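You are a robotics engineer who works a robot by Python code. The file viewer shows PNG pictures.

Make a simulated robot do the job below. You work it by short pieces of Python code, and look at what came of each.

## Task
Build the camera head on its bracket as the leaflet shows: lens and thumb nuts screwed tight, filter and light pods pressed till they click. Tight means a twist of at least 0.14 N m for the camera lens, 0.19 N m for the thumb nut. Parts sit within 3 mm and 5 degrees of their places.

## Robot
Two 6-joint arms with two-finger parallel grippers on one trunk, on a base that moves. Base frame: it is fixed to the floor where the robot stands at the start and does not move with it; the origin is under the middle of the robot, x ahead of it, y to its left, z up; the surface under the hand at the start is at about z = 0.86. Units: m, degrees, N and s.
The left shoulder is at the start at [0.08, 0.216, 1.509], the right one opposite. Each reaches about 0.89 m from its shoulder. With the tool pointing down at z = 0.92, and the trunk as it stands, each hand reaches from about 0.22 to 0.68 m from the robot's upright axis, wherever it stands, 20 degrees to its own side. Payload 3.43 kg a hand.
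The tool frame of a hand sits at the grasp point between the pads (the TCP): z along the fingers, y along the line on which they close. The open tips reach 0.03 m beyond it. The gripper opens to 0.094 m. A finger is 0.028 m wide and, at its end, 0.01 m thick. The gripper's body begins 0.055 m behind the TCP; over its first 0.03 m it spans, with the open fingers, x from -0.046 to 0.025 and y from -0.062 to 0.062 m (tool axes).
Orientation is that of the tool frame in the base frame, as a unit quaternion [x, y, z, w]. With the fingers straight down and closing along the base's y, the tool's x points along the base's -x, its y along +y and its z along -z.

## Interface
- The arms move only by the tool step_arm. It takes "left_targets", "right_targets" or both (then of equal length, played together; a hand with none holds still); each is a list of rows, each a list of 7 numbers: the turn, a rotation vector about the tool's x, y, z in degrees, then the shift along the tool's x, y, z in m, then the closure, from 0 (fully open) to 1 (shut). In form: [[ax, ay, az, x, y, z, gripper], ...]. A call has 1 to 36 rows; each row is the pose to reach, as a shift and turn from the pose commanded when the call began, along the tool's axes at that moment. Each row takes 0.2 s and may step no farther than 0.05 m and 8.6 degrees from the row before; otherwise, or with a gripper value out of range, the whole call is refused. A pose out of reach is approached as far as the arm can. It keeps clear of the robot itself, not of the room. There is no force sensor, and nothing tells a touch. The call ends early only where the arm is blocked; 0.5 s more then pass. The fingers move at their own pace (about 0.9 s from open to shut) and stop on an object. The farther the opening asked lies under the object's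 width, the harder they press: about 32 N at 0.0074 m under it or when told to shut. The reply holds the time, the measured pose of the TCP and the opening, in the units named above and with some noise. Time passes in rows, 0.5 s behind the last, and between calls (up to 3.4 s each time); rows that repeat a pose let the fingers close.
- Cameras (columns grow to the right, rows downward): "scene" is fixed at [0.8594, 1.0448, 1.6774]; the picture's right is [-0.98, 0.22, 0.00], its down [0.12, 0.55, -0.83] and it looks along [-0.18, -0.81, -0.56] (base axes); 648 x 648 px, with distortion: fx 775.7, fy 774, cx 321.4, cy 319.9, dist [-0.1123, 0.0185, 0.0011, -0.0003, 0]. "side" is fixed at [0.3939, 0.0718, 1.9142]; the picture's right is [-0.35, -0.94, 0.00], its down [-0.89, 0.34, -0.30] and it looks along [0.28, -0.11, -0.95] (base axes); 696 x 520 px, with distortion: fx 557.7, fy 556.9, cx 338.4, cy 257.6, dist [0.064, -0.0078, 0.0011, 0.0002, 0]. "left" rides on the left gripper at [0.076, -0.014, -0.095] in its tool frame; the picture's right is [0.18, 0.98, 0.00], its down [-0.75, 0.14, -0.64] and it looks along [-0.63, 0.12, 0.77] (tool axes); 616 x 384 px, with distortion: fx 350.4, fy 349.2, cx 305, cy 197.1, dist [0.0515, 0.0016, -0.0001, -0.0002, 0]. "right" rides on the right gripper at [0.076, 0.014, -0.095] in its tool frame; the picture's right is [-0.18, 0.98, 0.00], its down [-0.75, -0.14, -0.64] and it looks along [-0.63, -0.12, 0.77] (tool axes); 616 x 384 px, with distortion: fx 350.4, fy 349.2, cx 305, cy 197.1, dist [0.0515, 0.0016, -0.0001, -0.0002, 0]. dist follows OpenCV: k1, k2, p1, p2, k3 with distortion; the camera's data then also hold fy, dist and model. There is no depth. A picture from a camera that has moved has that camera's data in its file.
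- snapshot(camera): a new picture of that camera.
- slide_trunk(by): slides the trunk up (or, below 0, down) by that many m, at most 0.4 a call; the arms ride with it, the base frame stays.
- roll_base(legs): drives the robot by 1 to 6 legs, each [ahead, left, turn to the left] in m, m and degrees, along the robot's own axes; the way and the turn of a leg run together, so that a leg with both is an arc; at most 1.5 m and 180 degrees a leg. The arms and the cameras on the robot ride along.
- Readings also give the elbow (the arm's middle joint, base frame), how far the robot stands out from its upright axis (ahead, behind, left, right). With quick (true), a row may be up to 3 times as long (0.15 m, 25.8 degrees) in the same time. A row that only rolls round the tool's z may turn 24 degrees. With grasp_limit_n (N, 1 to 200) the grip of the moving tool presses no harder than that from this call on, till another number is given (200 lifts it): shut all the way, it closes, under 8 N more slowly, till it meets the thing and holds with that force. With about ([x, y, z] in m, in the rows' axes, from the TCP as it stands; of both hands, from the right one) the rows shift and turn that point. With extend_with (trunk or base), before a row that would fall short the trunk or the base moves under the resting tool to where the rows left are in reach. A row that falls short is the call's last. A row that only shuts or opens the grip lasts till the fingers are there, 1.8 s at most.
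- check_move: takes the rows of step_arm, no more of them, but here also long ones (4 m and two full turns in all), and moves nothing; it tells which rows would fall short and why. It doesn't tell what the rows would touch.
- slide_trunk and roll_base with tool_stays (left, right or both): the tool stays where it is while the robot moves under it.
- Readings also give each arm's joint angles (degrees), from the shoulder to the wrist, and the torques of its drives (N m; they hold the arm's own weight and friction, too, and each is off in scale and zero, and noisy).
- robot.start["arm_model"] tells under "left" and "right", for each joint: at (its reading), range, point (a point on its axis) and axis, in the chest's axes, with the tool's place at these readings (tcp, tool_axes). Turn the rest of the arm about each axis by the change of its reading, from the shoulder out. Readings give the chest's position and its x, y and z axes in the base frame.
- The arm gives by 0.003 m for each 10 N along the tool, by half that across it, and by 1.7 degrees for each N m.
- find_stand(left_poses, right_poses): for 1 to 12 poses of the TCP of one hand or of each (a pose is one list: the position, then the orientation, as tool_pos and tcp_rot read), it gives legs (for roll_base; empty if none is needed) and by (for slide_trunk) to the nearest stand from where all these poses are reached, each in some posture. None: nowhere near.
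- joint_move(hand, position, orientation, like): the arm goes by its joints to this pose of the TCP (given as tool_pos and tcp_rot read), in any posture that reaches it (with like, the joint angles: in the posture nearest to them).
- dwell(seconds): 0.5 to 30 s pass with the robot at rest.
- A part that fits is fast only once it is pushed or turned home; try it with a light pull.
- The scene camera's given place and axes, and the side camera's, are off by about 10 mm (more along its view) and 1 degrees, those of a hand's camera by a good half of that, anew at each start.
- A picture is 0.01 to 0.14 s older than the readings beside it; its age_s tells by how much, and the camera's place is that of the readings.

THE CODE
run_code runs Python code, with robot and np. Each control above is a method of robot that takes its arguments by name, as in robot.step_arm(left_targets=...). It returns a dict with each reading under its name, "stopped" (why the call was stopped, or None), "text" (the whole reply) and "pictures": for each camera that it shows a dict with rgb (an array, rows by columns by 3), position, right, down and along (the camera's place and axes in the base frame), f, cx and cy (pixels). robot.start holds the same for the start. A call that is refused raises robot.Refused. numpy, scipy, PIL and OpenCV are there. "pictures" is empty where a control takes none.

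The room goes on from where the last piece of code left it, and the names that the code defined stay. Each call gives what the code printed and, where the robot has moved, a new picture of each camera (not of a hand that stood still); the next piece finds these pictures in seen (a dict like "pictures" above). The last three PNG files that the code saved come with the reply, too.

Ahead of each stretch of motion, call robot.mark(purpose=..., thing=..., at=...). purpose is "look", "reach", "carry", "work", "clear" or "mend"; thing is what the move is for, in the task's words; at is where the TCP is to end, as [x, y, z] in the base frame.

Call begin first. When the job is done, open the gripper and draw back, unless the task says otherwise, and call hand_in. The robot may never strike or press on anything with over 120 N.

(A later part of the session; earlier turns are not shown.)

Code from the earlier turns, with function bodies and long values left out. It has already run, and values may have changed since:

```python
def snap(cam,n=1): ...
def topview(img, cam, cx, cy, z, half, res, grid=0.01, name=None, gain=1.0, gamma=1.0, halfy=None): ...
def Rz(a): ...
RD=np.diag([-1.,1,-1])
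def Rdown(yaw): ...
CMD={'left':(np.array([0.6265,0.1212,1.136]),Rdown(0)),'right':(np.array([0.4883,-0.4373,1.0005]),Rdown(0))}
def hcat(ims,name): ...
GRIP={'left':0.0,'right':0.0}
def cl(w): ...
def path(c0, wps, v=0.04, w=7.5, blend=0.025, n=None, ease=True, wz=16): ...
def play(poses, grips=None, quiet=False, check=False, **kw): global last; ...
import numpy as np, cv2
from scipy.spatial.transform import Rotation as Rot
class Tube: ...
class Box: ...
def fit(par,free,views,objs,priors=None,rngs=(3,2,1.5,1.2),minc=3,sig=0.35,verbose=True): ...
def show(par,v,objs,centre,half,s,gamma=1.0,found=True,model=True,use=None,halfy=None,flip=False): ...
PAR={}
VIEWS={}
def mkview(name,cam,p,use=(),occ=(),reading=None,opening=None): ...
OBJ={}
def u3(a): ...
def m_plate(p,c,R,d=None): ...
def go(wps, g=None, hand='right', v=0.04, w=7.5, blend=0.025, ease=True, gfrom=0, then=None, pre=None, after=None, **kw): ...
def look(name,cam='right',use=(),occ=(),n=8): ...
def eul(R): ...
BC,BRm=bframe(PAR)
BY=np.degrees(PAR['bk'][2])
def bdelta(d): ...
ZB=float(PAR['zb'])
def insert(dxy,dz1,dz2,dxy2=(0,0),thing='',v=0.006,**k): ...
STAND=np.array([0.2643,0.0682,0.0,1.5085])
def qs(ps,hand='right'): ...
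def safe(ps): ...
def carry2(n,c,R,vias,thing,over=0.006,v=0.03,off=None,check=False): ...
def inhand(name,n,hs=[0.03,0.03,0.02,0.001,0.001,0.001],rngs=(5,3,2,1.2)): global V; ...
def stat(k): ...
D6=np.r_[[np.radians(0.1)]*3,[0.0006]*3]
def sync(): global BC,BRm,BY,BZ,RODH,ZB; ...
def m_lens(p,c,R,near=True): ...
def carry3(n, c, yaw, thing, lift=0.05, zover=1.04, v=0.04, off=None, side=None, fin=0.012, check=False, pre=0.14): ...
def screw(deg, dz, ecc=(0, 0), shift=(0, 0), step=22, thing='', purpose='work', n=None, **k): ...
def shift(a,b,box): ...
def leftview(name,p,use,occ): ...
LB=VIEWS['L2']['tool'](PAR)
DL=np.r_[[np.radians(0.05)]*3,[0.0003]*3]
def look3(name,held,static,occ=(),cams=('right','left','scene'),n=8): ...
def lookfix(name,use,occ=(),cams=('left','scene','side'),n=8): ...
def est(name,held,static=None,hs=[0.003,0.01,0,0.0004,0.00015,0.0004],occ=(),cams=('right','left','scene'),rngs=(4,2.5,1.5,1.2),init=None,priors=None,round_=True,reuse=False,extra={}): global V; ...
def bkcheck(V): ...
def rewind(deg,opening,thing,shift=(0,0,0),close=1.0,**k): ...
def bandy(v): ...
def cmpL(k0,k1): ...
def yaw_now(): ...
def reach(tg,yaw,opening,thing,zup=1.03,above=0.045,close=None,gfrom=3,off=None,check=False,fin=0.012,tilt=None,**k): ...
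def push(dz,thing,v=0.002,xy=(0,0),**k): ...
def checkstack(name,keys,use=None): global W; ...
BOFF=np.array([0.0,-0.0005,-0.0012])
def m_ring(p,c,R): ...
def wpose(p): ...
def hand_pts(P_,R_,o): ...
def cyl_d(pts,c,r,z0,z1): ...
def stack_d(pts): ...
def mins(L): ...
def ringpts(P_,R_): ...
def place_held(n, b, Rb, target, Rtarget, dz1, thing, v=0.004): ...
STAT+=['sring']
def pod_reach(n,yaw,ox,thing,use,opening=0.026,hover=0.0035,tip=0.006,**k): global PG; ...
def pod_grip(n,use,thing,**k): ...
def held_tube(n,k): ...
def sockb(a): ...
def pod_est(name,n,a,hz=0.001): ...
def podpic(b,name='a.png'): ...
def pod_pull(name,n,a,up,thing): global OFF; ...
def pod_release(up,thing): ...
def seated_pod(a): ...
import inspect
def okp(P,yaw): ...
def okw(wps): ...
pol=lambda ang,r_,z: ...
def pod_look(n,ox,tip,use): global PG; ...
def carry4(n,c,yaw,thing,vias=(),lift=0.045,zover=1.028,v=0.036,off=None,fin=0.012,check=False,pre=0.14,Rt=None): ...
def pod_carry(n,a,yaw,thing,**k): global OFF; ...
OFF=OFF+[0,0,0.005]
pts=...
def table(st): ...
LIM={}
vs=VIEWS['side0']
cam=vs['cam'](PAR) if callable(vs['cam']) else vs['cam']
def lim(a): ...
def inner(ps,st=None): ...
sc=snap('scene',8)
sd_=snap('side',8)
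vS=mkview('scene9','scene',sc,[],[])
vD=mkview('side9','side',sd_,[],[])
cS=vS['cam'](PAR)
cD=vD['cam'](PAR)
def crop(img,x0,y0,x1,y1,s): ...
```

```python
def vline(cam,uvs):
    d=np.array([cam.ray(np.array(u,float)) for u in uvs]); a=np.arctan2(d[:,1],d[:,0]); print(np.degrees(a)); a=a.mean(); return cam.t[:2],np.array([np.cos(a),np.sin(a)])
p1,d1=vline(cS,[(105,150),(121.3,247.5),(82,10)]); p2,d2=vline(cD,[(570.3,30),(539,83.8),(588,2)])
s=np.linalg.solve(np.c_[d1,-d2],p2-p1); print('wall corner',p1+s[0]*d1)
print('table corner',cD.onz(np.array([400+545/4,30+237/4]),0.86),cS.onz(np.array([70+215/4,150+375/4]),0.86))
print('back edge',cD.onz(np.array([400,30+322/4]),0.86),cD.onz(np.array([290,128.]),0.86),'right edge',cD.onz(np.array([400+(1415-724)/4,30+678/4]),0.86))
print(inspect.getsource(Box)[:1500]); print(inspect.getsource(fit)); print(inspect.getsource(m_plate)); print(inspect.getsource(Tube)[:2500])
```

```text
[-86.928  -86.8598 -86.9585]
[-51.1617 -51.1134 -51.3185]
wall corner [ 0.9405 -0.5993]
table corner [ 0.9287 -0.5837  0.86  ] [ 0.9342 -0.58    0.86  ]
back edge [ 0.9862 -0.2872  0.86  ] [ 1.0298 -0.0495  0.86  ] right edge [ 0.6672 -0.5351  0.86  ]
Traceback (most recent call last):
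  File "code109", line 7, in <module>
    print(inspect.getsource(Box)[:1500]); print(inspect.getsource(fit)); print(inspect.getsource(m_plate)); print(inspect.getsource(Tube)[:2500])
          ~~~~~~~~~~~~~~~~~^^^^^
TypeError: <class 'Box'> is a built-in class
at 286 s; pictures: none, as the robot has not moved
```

```python
TH='red light pod'
P0,R0=CMD['right']; pm=np.array([0.72,0.09,1.025])
robot.mark(purpose='reach',thing=TH,at=[0.905,-0.317,0.908])
go([([P0[0],P0[1],1.03],R0),(pm,Rdown(-18))],g=cl(0.026),gfrom=3,blend=0.018)
l0=dict(last)
r=robot.roll_base(legs=[[0.0047,-0.054,8.0]],tool_stays='left'); print(r['text'])
```

```text
right t 287.9 P [0.7194 0.0904 1.0245] meas-cmd mm [-0.6  0.4 -0.5] deg [ 0.06 -0.36  0.05] open 0.0257 q [-32.4, 15.2, 0.0, 92.4, -0.1, -107.4, 50.4] tq [-0.81, 14.75, -0.22, 7.02, 0.13, -0.08, -0.05] zc 1.5083 
time_s: 289.8
left_tool_pos: [0.6329, 0.4042, 0.9987]
left_tcp_rot: [0.6, 0.71, -0.185, 0.319]
left_opening: 0.0939
left_joint angles: [40.9, 6.6, 0.0, 89.3, 41.0, -113.8, -117.9]
left_joint torques: [1.15, 13.22, -0.39, 5.4, 0.68, -0.14, -0.14]
left_elbow: [0.3717, 0.297, 1.152]
right_tool_pos: [0.7203, 0.098, 1.0243]
right_tcp_rot: [0.089, 0.996, 0.0, 0.001]
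right_opening: 0.0257
right_joint angles: [-32.5, 15.3, 0.0, 92.3, 0.0, -107.5, 50.4]
right_joint torques: [-0.71, 14.39, -0.29, 7.31, 0.02, 0.02, -0.04]
right_elbow: [0.4839, -0.1067, 1.1719]
trunk travel left (down, up): [-0.84, 0.0]
robot x, y, heading: [0.2722, 0.0183, 7.6]
stands out: [0.508, 0.403, 0.542, 0.348]
chest position: [0.2716, 0.0141, 1.5072]
chest axes: [[0.9909, 0.1344, 0.0], [-0.1344, 0.9909, -0.0008], [-0.0001, 0.0008, 1.0]]
at 290 s; pictures: scene, right, side
```

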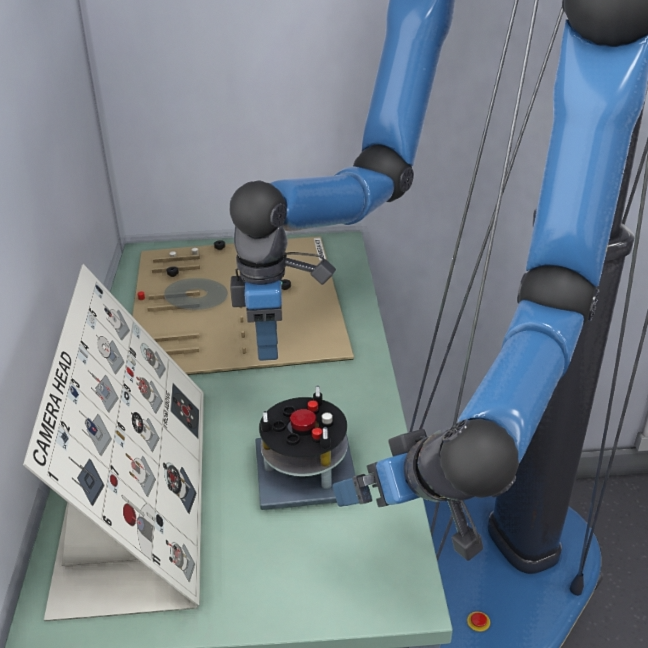

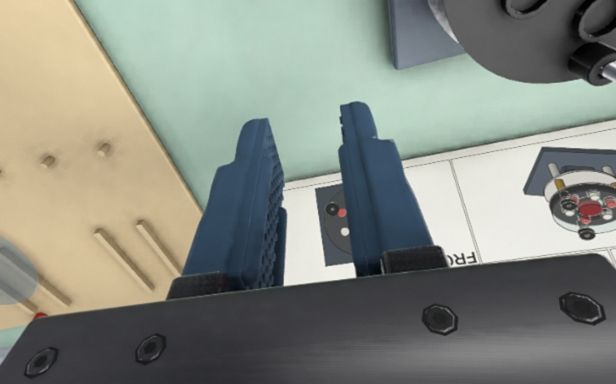

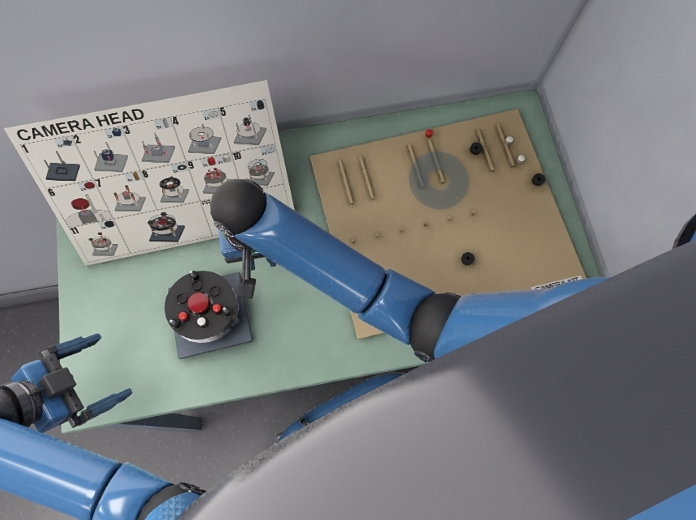

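```python
print(LB)
last=r
hd=np.degrees(np.arctan2(0.1344,0.9909)); print(hd, l0['chest position'], l0['chest axes'])
old=STAND.copy(); STAND=np.array([0.2716+0.0003,0.0141+0.0003,hd,1.5085])
Pq,Rq=CMD['right']; Q=Rz(hd); CMD['right']=(Q@(Pq-[old[0],old[1],0])+[STAND[0],STAND[1],0],Q@Rq)
print(CMD['right'][0]-np.array(last['right_tool_pos']),yaw_now(),eul(Rot.from_quat(last['right_tcp_rot']).as_matrix()@RD))
```

```text
(array([0.6305, 0.4061, 0.9985]), array([[-0.0735,  0.9692,  0.2351],
       [ 0.736 ,  0.2118, -0.643 ],
       [-0.673 ,  0.1258, -0.7289]]))
7.724135403709796 [0.2641, 0.0677, 1.5083] [[1.0, 0.0001, -0.0002], [-0.0001, 1.0, 0.0], [0.0002, 0.0, 1.0]]
[ 0.0002 -0.0008  0.0007] -10.275864596290207 [  0.0102  -0.1141 -10.2125]
at 290 s; pictures: none, as the robot has not moved
```

```python
LB0=LB
LB=(LB0[0]+np.array([0.0011,-0.0029,0]),LB0[1])
STAT0=list(STAT)
p=snap('left',12); v=leftview('L3',p,STAT,[])
sd,st=fit(PAR,{'d_L3':np.array([0.004,0.004,0.004,0.002,0.002,0.002])},[v],OBJ,rngs=(6,4,2.5,1.5,1.2))
print(np.round(PAR['d_L3']*1000,2),np.round(sd['d_L3']*1000,2),[(s[1],s[2],round(float(s[3]),2)) for s in st])
LB=v['tool'](PAR); PAR['d_L3']=np.zeros(6); v=leftview('L3',p,STAT,[]); print(LB[0],DL)
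vr=look('Rb',use=STAT); sd,st=fit(PAR,{'d_Rb':D6*3},[vr],OBJ,rngs=(6,4,2.5,1.5)); print(np.round(PAR['d_Rb']*1000,2),[(s[1],s[2],round(float(s[3]),2)) for s in st])
hcat([show(PAR,v,OBJ,BC+[0,0,0.06],120,3.6,0.6,flip=True),show(PAR,vr,OBJ,(500,60),116,3.6,0.6)],'a.png')
```

```text
[-3.61  2.04 -3.43  0.92  1.38 -0.12] [0.83 0.6  0.87 0.17 0.21 0.17] [('bplate', 69, 0.12), ('rods', 46, 0.17), ('pocket', 38, 0.45), ('sbody', 23, 0.29), ('sgA', 16, 0.54), ('sgB', 15, 0.86), ('sgC', 25, 0.21), ('splate', 62, 0.37), ('slens', 23, 0.13), ('sfilt', 51, 0.37), ('sbA', 19, 0.5), ('sbB', 18, 0.22), ('sbC', 26, 0.79), ('sring', 240, 0.36), ('sp240', 23, 0.32), ('sp120', 17, 0.31), ('sp180', 29, 0.4)]
[0.6325 0.4046 0.9984] [0.0009 0.0009 0.0009 0.0003 0.0003 0.0003]
[-1.06 -1.21 -4.73 -0.46  0.66  0.49] [('bplate', 32, 0.51), ('rods', 3, 0.16), ('splate', 5, 0.67), ('sring', 57, 0.26)]
at 290 s; pictures: a.png
```

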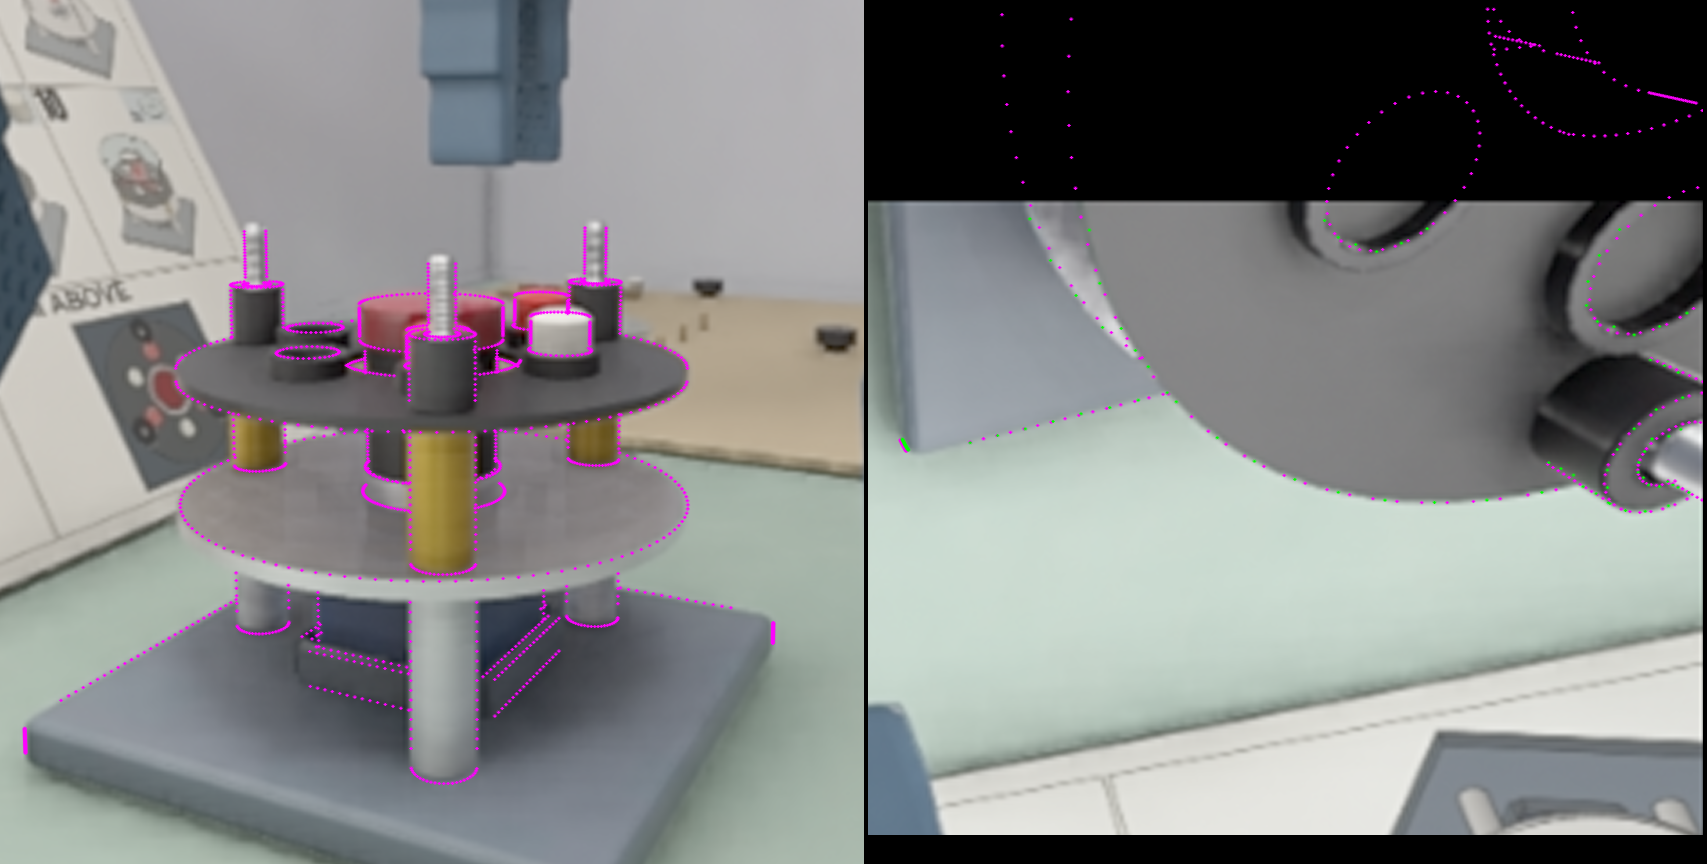

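```python
def reach2(tg,yaw,opening,thing,vias=(),zup=None,above=0.045,gfrom=3,off=None,check=False,fin=0.012,tilt=None,zmid=None,**k):
    P0,R0=CMD['right']; y0=eul(R0@RD)[2]; j7=last['right_joint angles'][6]+last['right_joint angles'][0]-STAND[2]; y0=y0+360*np.round((-j7-y0)/360)
    Rg=Rdown(yaw) if tilt is None else tilt@Rdown(yaw); tg=np.array(tg)-(BOFF if off is None else off)
    a=tg+[0,0,above]; g=tg+[0,0,fin]; wps=[]; s0=P0.copy()
    if zup is not None:
        s0=np.array([P0[0],P0[1],zup]); wps.append((s0,R0))
    first=np.array([*vias[0],0]) if len(vias) else a
    d=first-P0; d[2]=0; L=np.linalg.norm(d); pts=[s0]
    if zup is not None: m=s0+d/L*min(0.45*L,0.12); m[2]=zup-0.003; pts.append(m)
    k0=len(pts)-1
    pts+=[np.array([*x,0.0]) for x in vias]; pts+=[(pts[-1]+a)/2,a]
    s=np.r_[0,np.cumsum([np.linalg.norm((q-p)[:2]) for p,q in zip(pts[:-1],pts[1:])])]
    for i in range(1,len(pts)):
        p=pts[i].copy()
        if i>k0: p[2]=pts[k0][2]+(a[2]-pts[k0][2])*(s[i]-s[k0])/(s[-1]-s[k0])
        wps.append((p,Rdown(y0+(yaw-y0)*s[i]/s[-1]) if i<len(pts)-1 else Rg))
    wps.append((g,Rg))
    ps=path(CMD['right'],wps,v=0.04,w=8.3,blend=0.02)+path((g,Rg),[(tg,Rg)],v=0.006,ease=False)
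    gs=[GRIP['right'] if i<gfrom else cl(opening) for i in range(len(ps))]; safe(ps); mi=inner(ps); assert mi>0.008,mi
    if check: return len(ps),mi,play({'right':ps[:36]},{'right':gs[:36]},check=True),ps
    robot.mark(purpose='reach',thing=thing,at=[float(x) for x in tg])
    if len(ps)>36:
        play({'right':ps[:20]},{'right':gs[:20]},quiet=True,**k); ps=ps[20:]; gs=gs[20:]
    return play({'right':ps},{'right':gs},**k)
yw=-24; tg=np.array([*PAR['xy_r3'],ZB+0.03+0.0125])-0.0015*u3(np.radians(yw))
c=reach2(tg,yw,0.026,TH,gfrom=0,check=True); print(c[:3]); print(np.round(qs(c[3])[-1],1))
reach2(tg,yw,0.026,TH,gfrom=0)
v=pod_look('r3',1.5,0.0062,[])
hcat([show(PAR,v,OBJ,np.array([*PAR['xy_r3'],ZB+0.006]),70,5,0.6)],'a.png')
```

```text
(16, np.float64(0.3075558099807595), 'every row is in reach')
[ 21.5  36.5   0.   37.7   0.  -74.1  10.3   0. ]
right t 293.4 P [ 0.9062 -0.3147  0.9109] meas-cmd mm [ 1.4  2.2 -1. ] deg [ 0.34 -0.07  0.23] open 0.0257 q [21.3, 36.4, 0.0, 37.5, 0.3, -73.8, 10.0] tq [-0.19, 19.53, -0.04, 6.71, -0.03, 0.07, -0.08] zc 1.5084 
d [ 0.02  0.41 -0.01 -0.32 -0.02  0.87] true-cmd [ 0.54  1.48 -0.73] [ 0.25 -0.1   0.21] target [ 0.9078 -0.3178] in hand [  3.23  -1.48 -42.96]
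[('r3', 40, np.float64(0.35))]
to go [ 1.7292 -1.4756 -6.7599]
at 293 s; pictures: scene, right, side, a.png
```

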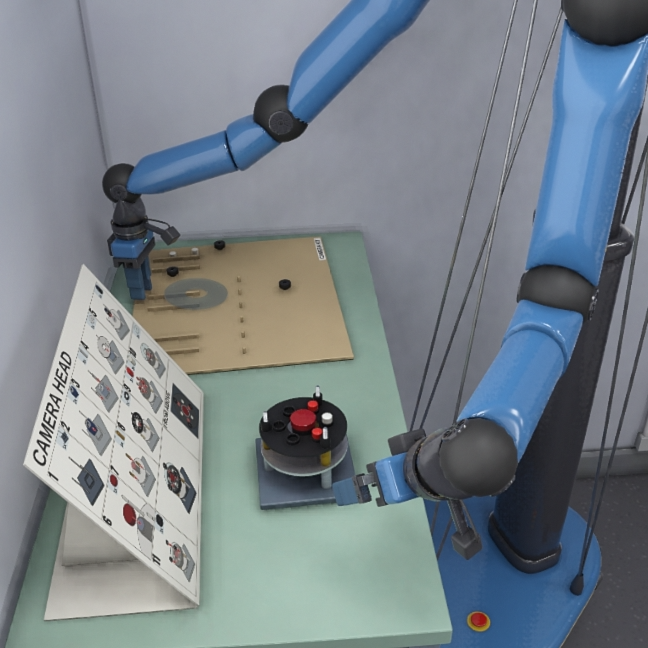

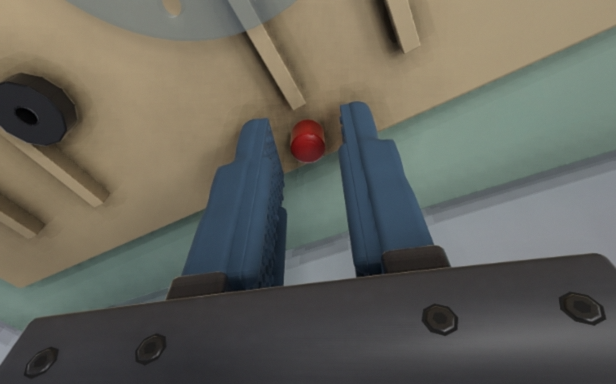

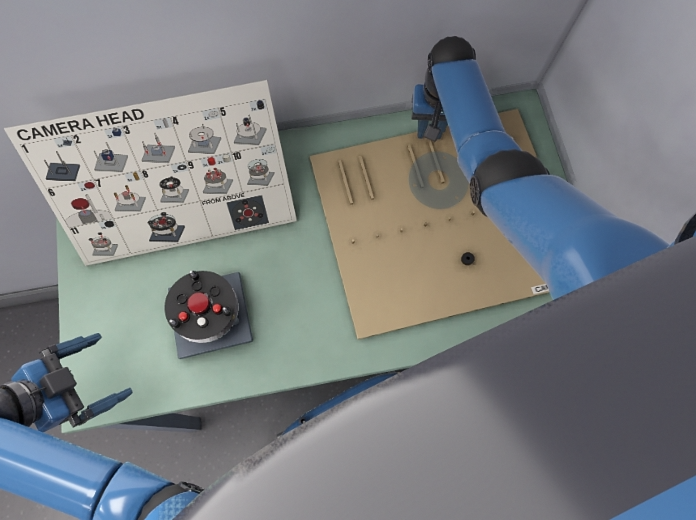

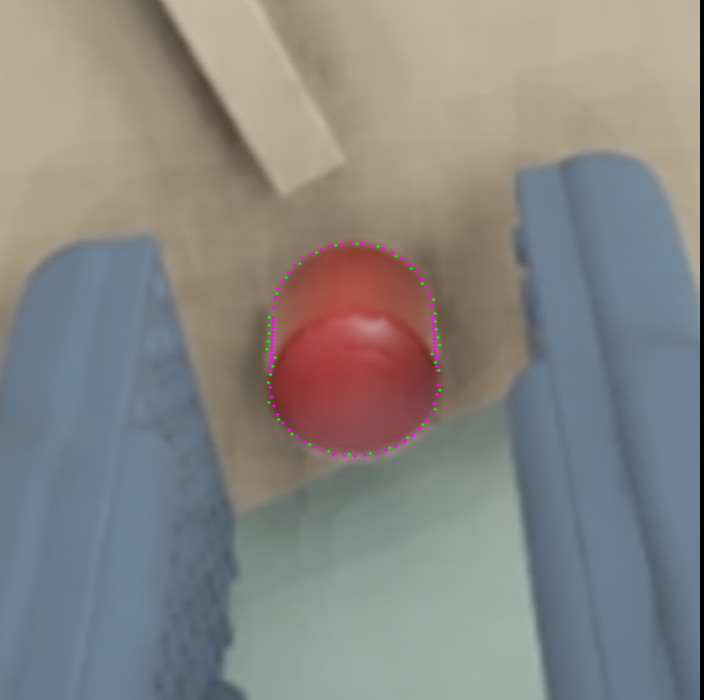

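```python
def refit(v,keys,dz=-0.0007,sz=0.0004,rngs=(3,2,1.2)):
    fr={v['key']:(np.array([0,0,0,0,0,dz]),np.r_[D6[:5]*1.5,sz])}; fr.update({k:0.002 for k in keys})
    sd,st=fit(PAR,fr,[v],OBJ,rngs=rngs); print(np.round(PAR[v['key']]*1000,2),[(s[1],s[2],round(float(s[3]),2)) for s in st])
v['use']=['r3','n2']; refit(v,['xy_r3','xy_n2'],sz=0.0001)
P_,R_=v['tool'](PAR); cam=v['cam'](PAR); c0=cam.proj(np.array([*PAR['xy_r3'],ZB+0.006]))
inh=lambda X:(np.array(X)-P_)@(R_@RD)*1000
pod=inh([*PAR['xy_r3'],ZB]); print('pod',pod,PAR['xy_r3'],PAR['xy_n2'])
for uv in ((283,197),(347,160)):
    X=cam.onz(c0+(np.array(uv)-350)/5,ZB+0.008); print(X,inh(X)-pod)
V_r3=v
```

```text
[-1.53  0.77 -0.06 -0.08 -0.16 -0.66] [('r3', 40, 0.45), ('n2', 52, 0.35)]
pod [  2.3984  -1.3051 -41.4291] [ 0.9073 -0.3176] [ 0.8381 -0.3929]
[ 0.8923 -0.3136  0.8762] [-15.3978  -2.4029   8.0097]
[ 0.8926 -0.3078  0.8762] [-17.4438   2.968    7.993 ]
at 293 s; pictures: none, as the robot has not moved
```

```python
PG['e']=np.array([0.9,-1.3,-5.4])
v=pod_grip('r3',['n2'],TH)
hcat([show(PAR,v,OBJ,(308,145),60,5,0.6)],'a.png')
```

```text
right t 294.6 P [ 0.9057 -0.3169  0.9054] meas-cmd mm [ 0.6  1.5 -1.1] deg [ 0.34 -0.07  0.23] open 0.0128 q [21.4, 37.4, 0.0, 34.7, 0.3, -72.1, 9.9] tq [-0.85, 18.4, -0.16, 6.2, 0.07, 0.0, 0.01] zc 1.5084 
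d [-0.12 -1.19 -0.05  0.71  0.89 -0.43] true-cmd [ 0.65  2.08 -1.06] [ 0.25 -0.22  0.24] h [  0.16  -0.82   0.     2.34  -0.03 -37.25] [('hr3', 21, 0.43), ('n2', 49, 0.29)]
at 295 s; pictures: scene, right, side, a.png
```

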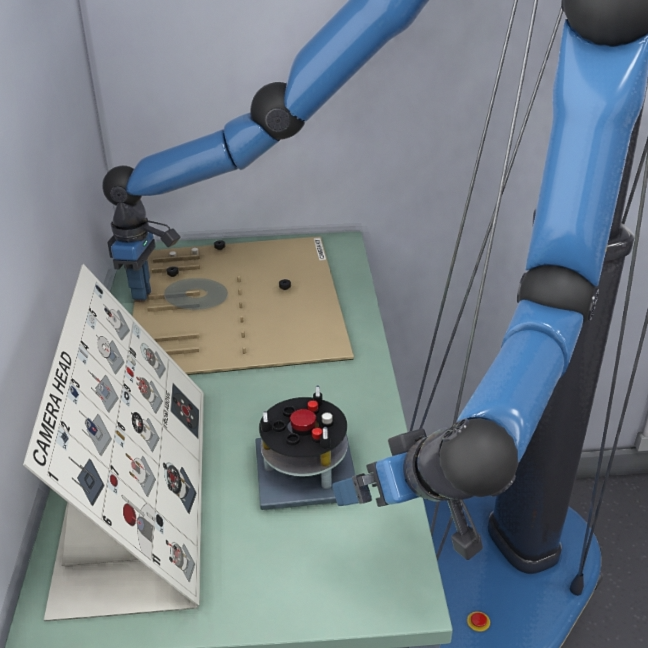

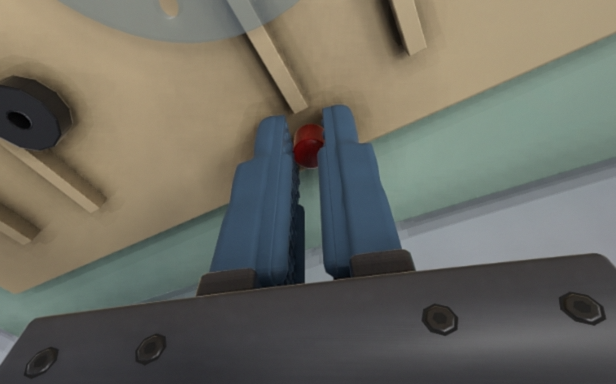

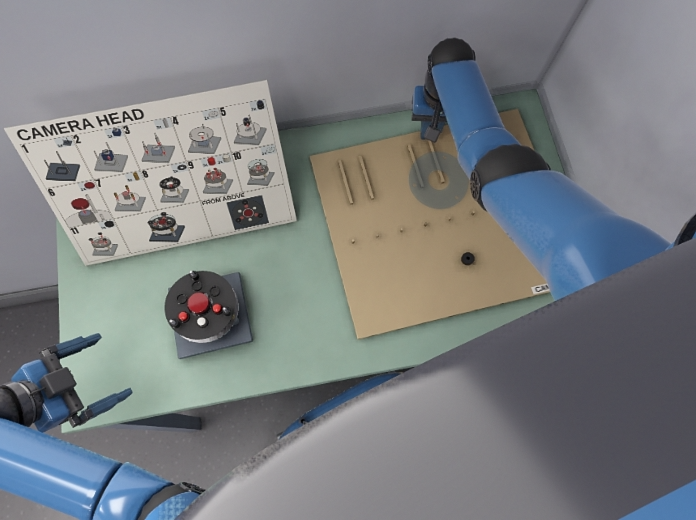

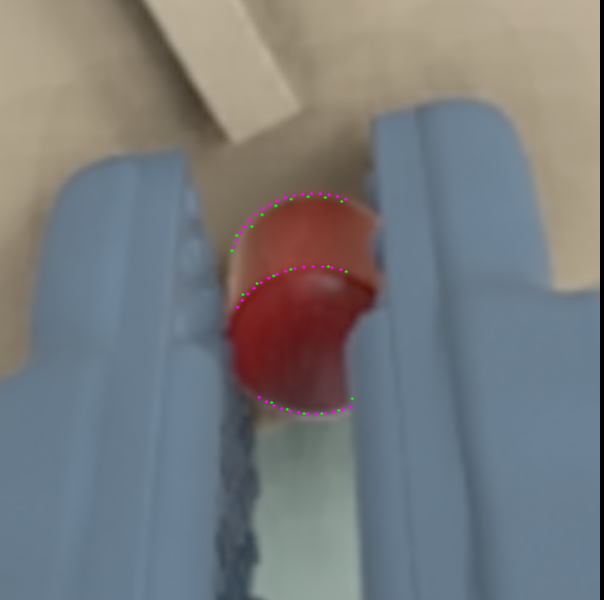

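```python
PAR['h_r3'][3]=0.0021; PAR['h_r3'][5]=-0.0369
KOFF=np.array([0.0002,0.0012,-0.0006])
print(carry4('r3',BC+bdelta(sockb(0)+[0,0,9.5]),BY,TH,check=True))
b,R=pod_carry('r3',0,BY,TH); podpic(b)
```

```text
(22, np.float64(0.3388985860519955), 'every row is in reach')
right t 299.4 P [0.7282 0.2232 0.9987] meas-cmd mm [0.1 1.4 0.5] deg [-0.01 -0.11  0.16] open 0.0128 q [-42.2, 31.4, 0.0, 62.6, -0.1, -93.9, 57.2] tq [-1.03, 19.63, -0.39, 7.69, -0.02, 0.08, 0.0] zc 1.5084 
d [-1.37 -0.63 -3.02 -0.11  1.12  0.06] h [  0.21   3.69   0.     2.4   -0.02 -37.8 ] true-cmd [-0.44  2.22  0.41] [-0.12 -0.15 -0.02]
in bracket frame [33.82  0.43 87.43] [-0.08  0.05 -0.02]
to socket [-0.3513  1.0304  9.6943]
at 299 s; pictures: scene, right, side, a.png
```

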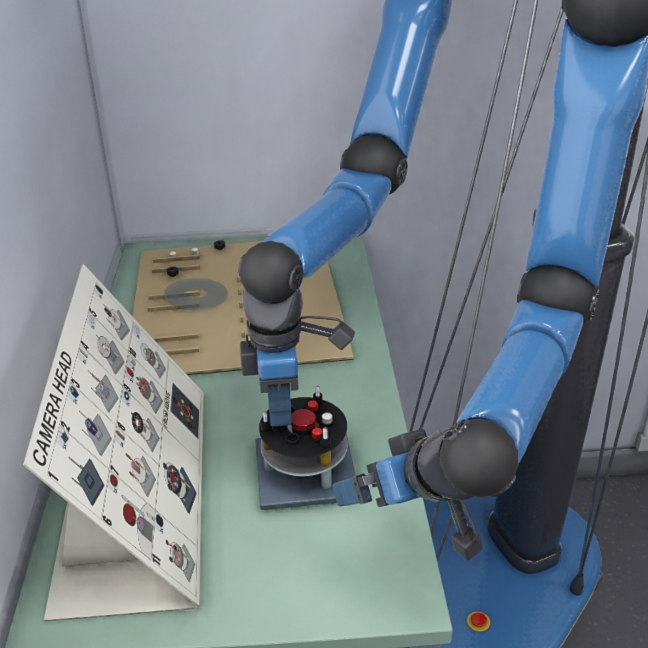

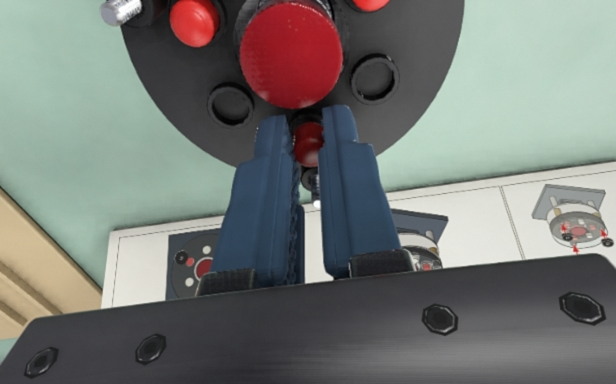

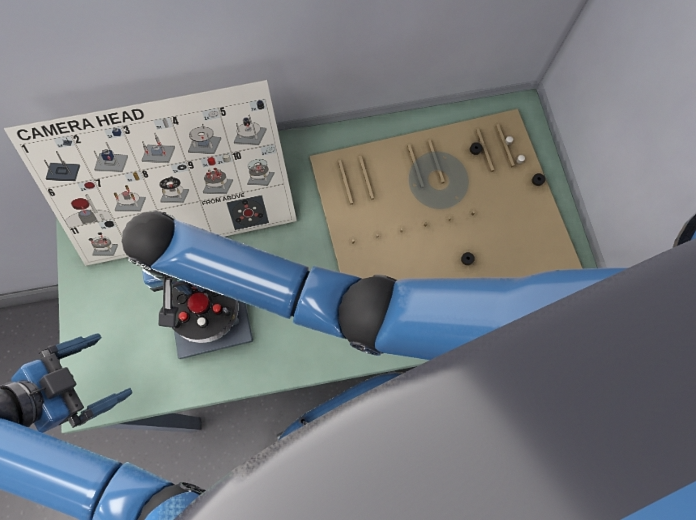

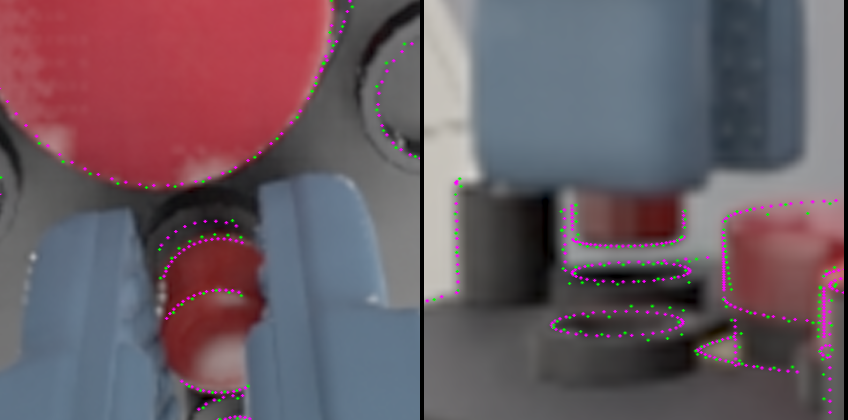

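```python
e=b-sockb(0); print(e)
r=insert((-e[0],-e[1]),-1.5,-(e[2]+0.5),thing=TH,v=0.002)
b,R=pod_est('Ir3','r3',0); podpic(b)
```

```text
[-0.3513  1.0304  9.6943]
right t 301.2 P [0.7286 0.2225 0.9897] meas-cmd mm [0.3 1.8 1.7] deg [ 0.11 -0.12  0.16] open 0.0128 q [-42.1, 31.3, 0.0, 61.1, -0.1, -92.2, 57.1] tq [0.26, 14.56, -0.57, 4.97, 0.07, 0.0, -0.1] zc 1.5086 
d [-1.74 -1.78 -2.62 -0.07  0.41  0.45] h [  0.18   5.84   0.     2.49   0.04 -37.86] true-cmd [-0.59  2.16  1.77] [ 0.02 -0.27 -0.05]
in bracket frame [34.19 -0.51 78.54] [ 0.06  0.07 -0.05]
to socket [0.5369 0.0151 0.8163]
at 301 s; pictures: scene, right, side, a.png
```

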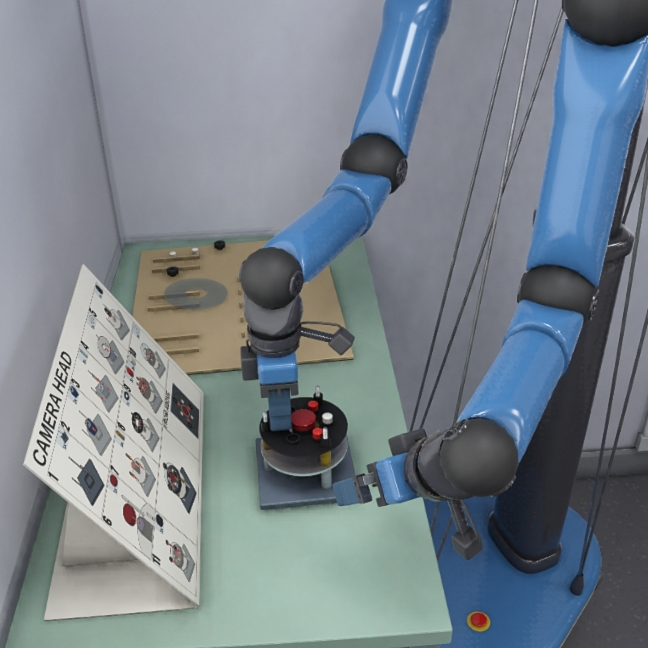

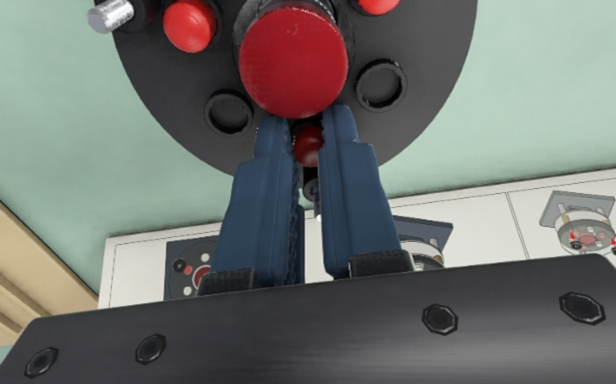

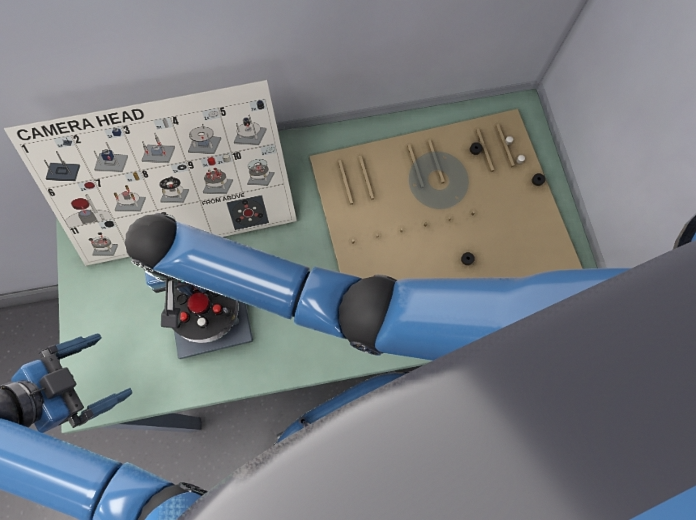

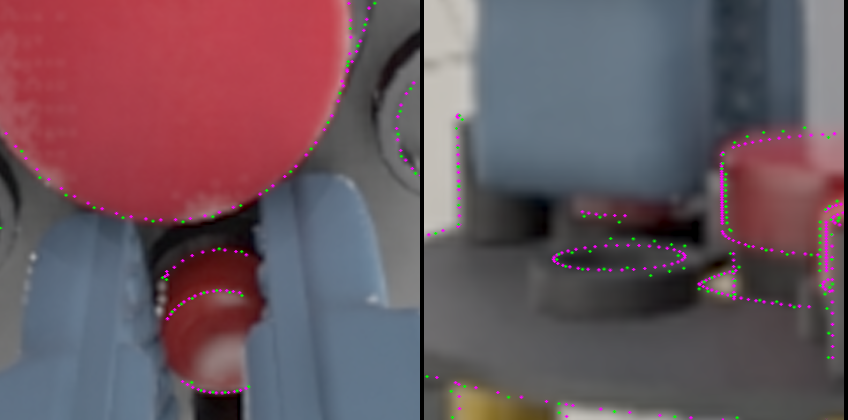

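```python
push(5.2,TH,v=0.003); OFF=OFF+[0,0,0.005]
b,R=pod_est('Ir3b','r3',0)
print(pod_pull('Lr3','r3',0,9.8,TH))
```

```text
right t 301.9 P [0.7284 0.2226 0.9896] meas-cmd mm [0.1 1.9 6.8] deg [ 0.2  -0.47  0.16] open 0.0128 q [-42.1, 31.4, 0.0, 60.8, -0.2, -91.9, 57.2] tq [-1.74, 11.05, 0.09, 1.89, 0.39, 0.26, 0.08] zc 1.5099 
d [-1.62 -1.6  -2.79 -0.23  0.34  0.07] h [  0.24   7.     0.     2.51   0.03 -37.89] true-cmd [-0.83  2.2   6.93] [ 0.08 -0.55 -0.07]
in bracket frame [34.14 -0.46 78.48] [ 0.16 -0.13 -0.07]
to socket [0.5544 0.007  0.7663]
right t 303.0 P [0.7294 0.2226 0.9903] meas-cmd mm [ 1.1  1.9 -2.3] deg [ 0.11 -0.12  0.04] open 0.0128 q [-42.0, 31.1, 0.0, 61.7, 0.0, -92.6, 57.0] tq [-0.65, 17.8, -0.34, 7.24, -0.18, -0.34, -0.05] zc 1.5079 
d [-1.5  -2.38 -2.76 -0.53  0.53  0.34] h [  0.2    8.54   0.     2.56   0.03 -37.95] true-cmd [-0.3   2.13 -2.03] [ 0.03 -0.28 -0.12]
in bracket frame [34.55 -0.51 79.25] [ 0.07  0.22 -0.12]
pod rose 1.54 socket rose 0.84 pod over socket floor 0.7 ring tilt [0.16 0.27]
(np.float64(0.6977147514617741), np.float64(0.8427937186175711))
at 303 s; pictures: scene, side, a.png
```

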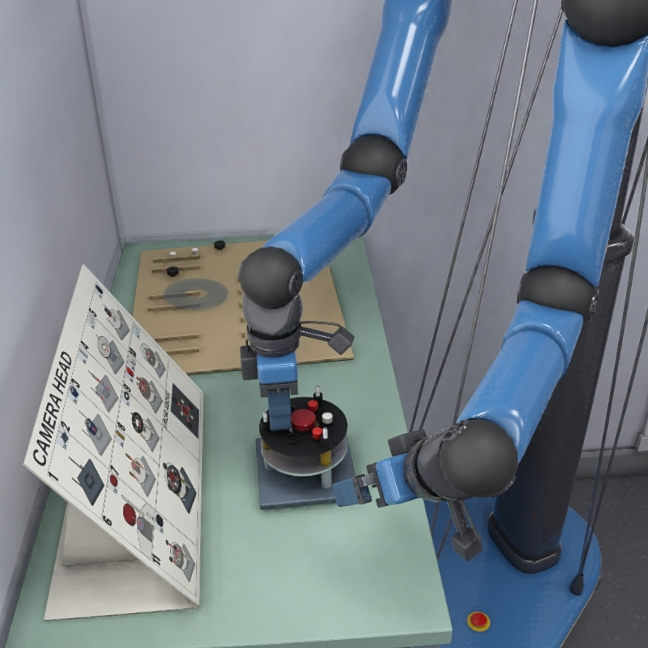

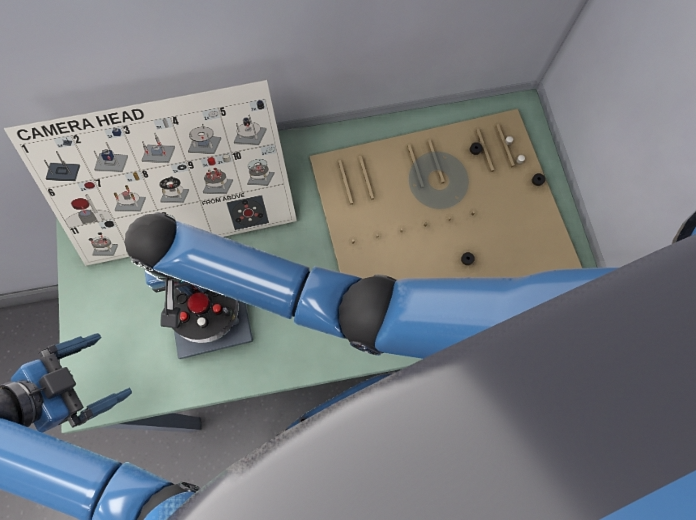

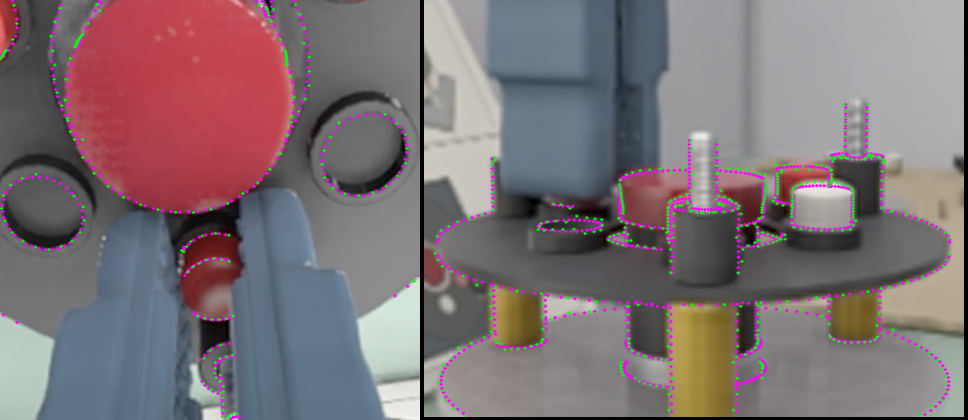

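```python
push(2.4,TH,v=0.003,quiet=True); pod_release(0,TH); seated_pod(0)
TH='white light pod'; BOFF=np.array([0.0006,0.0016,-0.0013])
yw=-96.4; tg=np.array([*PAR['xy_w3'],ZB+0.03+0.013])+0.008*u3(np.radians(yw))
c=reach2(tg,yw,0.026,TH,zup=1.03,check=True); print(c[:3]); print(np.round(qs(c[3])[-1],1))
WC=np.array([0.9405,-0.5993]); nb=u3(np.radians(-10.4))[:2]; nr=u3(np.radians(-100.4))[:2]
def wallgap(ps,o=0.026):
    X=np.vstack([hand_pts(P_,R_,o) for P_,R_ in ps])[:,:2]; return ((WC-X)@nb).min(),((WC-X)@nr).min()
print(wallgap(c[3]))
reach2(tg,yw,0.026,TH,zup=1.03)
v=pod_look('w3',-8,0.0062,['w2','n2'])
hcat([show(PAR,v,OBJ,np.array([*PAR['xy_w3'],ZB+0.006]),70,5,0.6)],'a.png')
```

```text
(24, np.float64(0.2276500344985543), 'every row is in reach')
[ 40.3  34.1   0.   42.   -0.  -76.1  63.8   0. ]
(np.float64(0.06364914164895351), np.float64(0.051264716625469955))
right t 309.6 P [ 0.8311 -0.4747  0.9119] meas-cmd mm [ 1.8  0.8 -0.6] deg [ 0.24 -0.09  0.24] open 0.0257 q [40.1, 34.0, 0.0, 42.3, 0.2, -76.2, 63.8] tq [-0.78, 18.3, 0.26, 6.92, 0.06, 0.01, -0.02] zc 1.5094 
d [-0.49  0.64  0.06 -0.75 -0.08 -2.06] true-cmd [ 0.33  0.38 -2.14] [ 0.17 -0.11  0.14] target [ 0.8306 -0.4659] in hand [ -9.12  -0.14 -42.18]
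[('w3', 35, np.float64(0.15)), ('w2', 26, np.float64(0.08))]
to go [-1.1231 -0.1353 -5.9849]
at 310 s; pictures: scene, right, side, a.png
```

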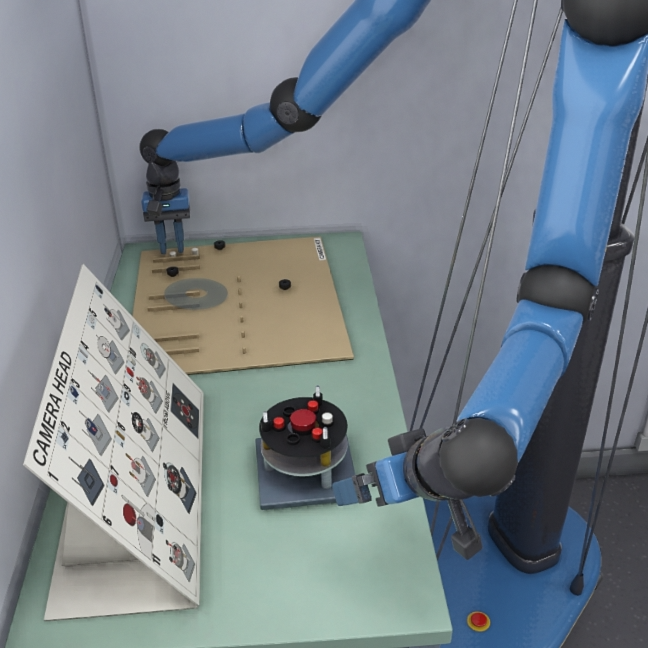

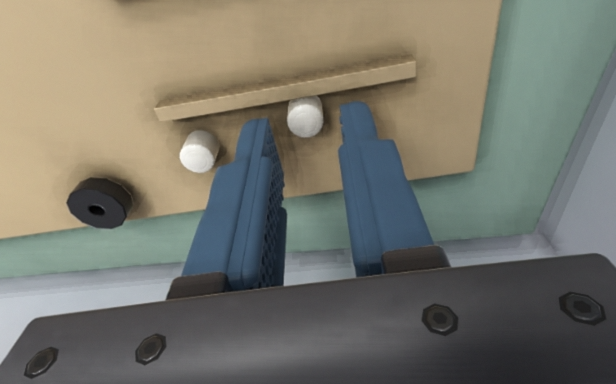

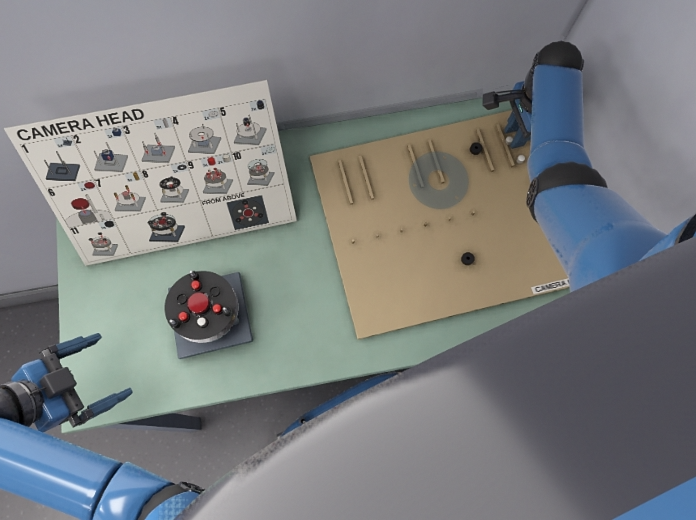

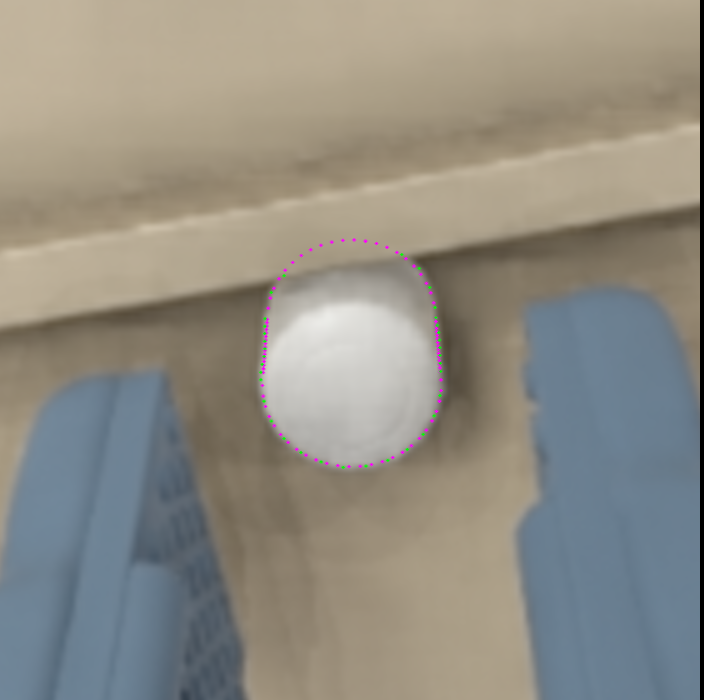

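```python
c0=v['cam'](PAR).proj(np.array([*PAR['xy_w3'],ZB+0.006]))
v['use']=['w3','w2','n3']; refit(v,['xy_w3','xy_w2','xy_n3'],dz=-0.0004,sz=0.0001)
P_,R_=v['tool'](PAR); cam=v['cam'](PAR)
inh=lambda X:(np.array(X)-P_)@(R_@RD)*1000
pod=inh([*PAR['xy_w3'],ZB]); print('pod',pod,PAR['xy_w3'],PAR['xy_w2'],PAR['xy_n3'])
for uv in ((0,328),(350,266),(700,207),(0,252),(700,126)):
    X=cam.onz(c0+(np.array(uv)-350)/5,ZB+0.008); print(X,inh(X)-pod)
for uv in ((160,122),(415,76)): print(cam.onz(np.array(uv,float),ZB+0.008))
V_w3=v; hcat([show(PAR,v,OBJ,(280,140),150,4,0.6,halfy=80)],'a.png')
```

```text
[-1.33 -0.69  0.02 -0.04  0.18 -0.46] [('w3', 35, 0.4), ('w2', 26, 0.13), ('n3', 64, 0.35)]
pod [ -8.1892  -0.3113 -43.7719] [ 0.8311 -0.4666] [ 0.7826 -0.4698] [ 0.7272 -0.481 ]
[ 0.8058 -0.4558  0.8762] [ -7.9946 -26.2504   8.0597]
[ 0.8334 -0.4589  0.8762] [-7.9763  1.5036  7.9755]
[ 0.8597 -0.4621  0.8762] [-7.5678 27.9426  7.8963]
[ 0.8084 -0.4501  0.8762] [-13.9103 -24.3106   8.039 ]
[ 0.8606 -0.4562  0.8762] [-13.5863  28.2606   7.8802]
[ 0.7754 -0.4521  0.8762]
[ 0.8742 -0.4629  0.8762]
at 310 s; pictures: a.png
```

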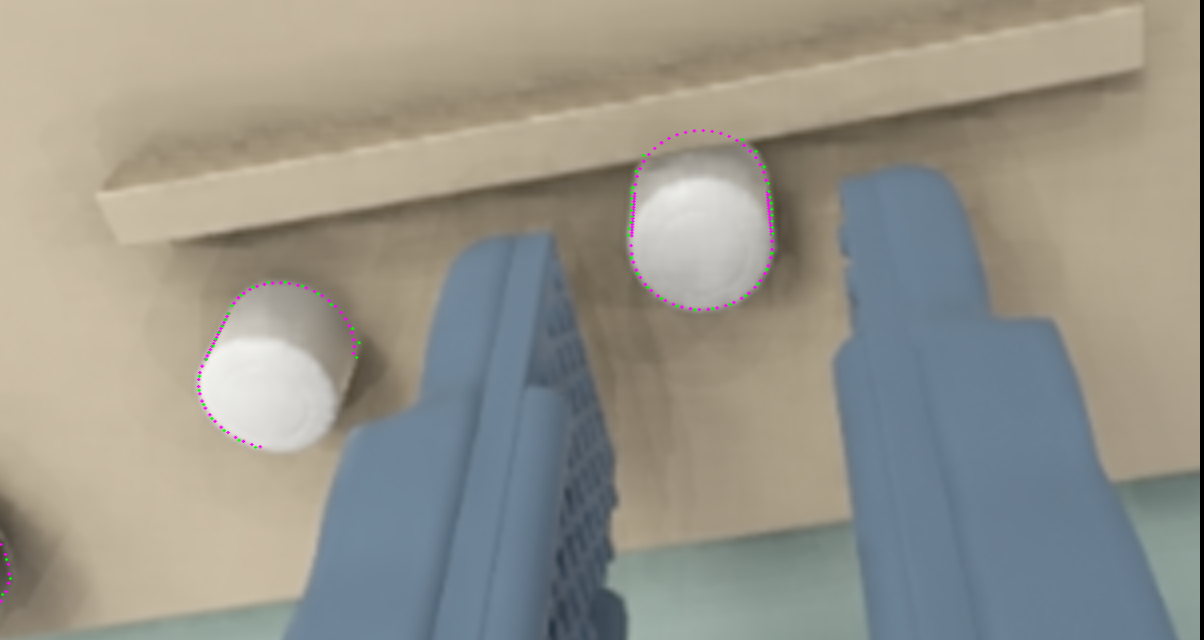

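```python
PG=dict(ox=-7.4,tip=0.0066,e=np.array([-0.8,-0.3,-7.1]))
v=pod_grip('w3',['w2','n3'],TH)
hcat([show(PAR,v,OBJ,(308,130),60,5,0.6)],'a.png')
```

```text
right t 311.2 P [ 0.8305 -0.472   0.9047] meas-cmd mm [ 1.4  2.7 -0.7] deg [ 0.24 -0.09  0.24] open 0.0128 q [40.0, 34.6, 0.0, 39.6, 0.2, -74.2, 63.9] tq [-0.2, 19.5, -0.3, 6.7, 0.02, 0.01, -0.02] zc 1.5094 
d [-1.64  2.72 -0.27 -0.64 -0.24 -1.23] true-cmd [ 0.1   1.41 -1.84] [0.11 0.08 0.17] h [ -0.33  -1.56   0.    -7.19   0.02 -35.36] [('hw3', 15, 0.47), ('w2', 35, 0.17), ('n3', 64, 0.25)]
at 311 s; pictures: scene, right, side, a.png
```

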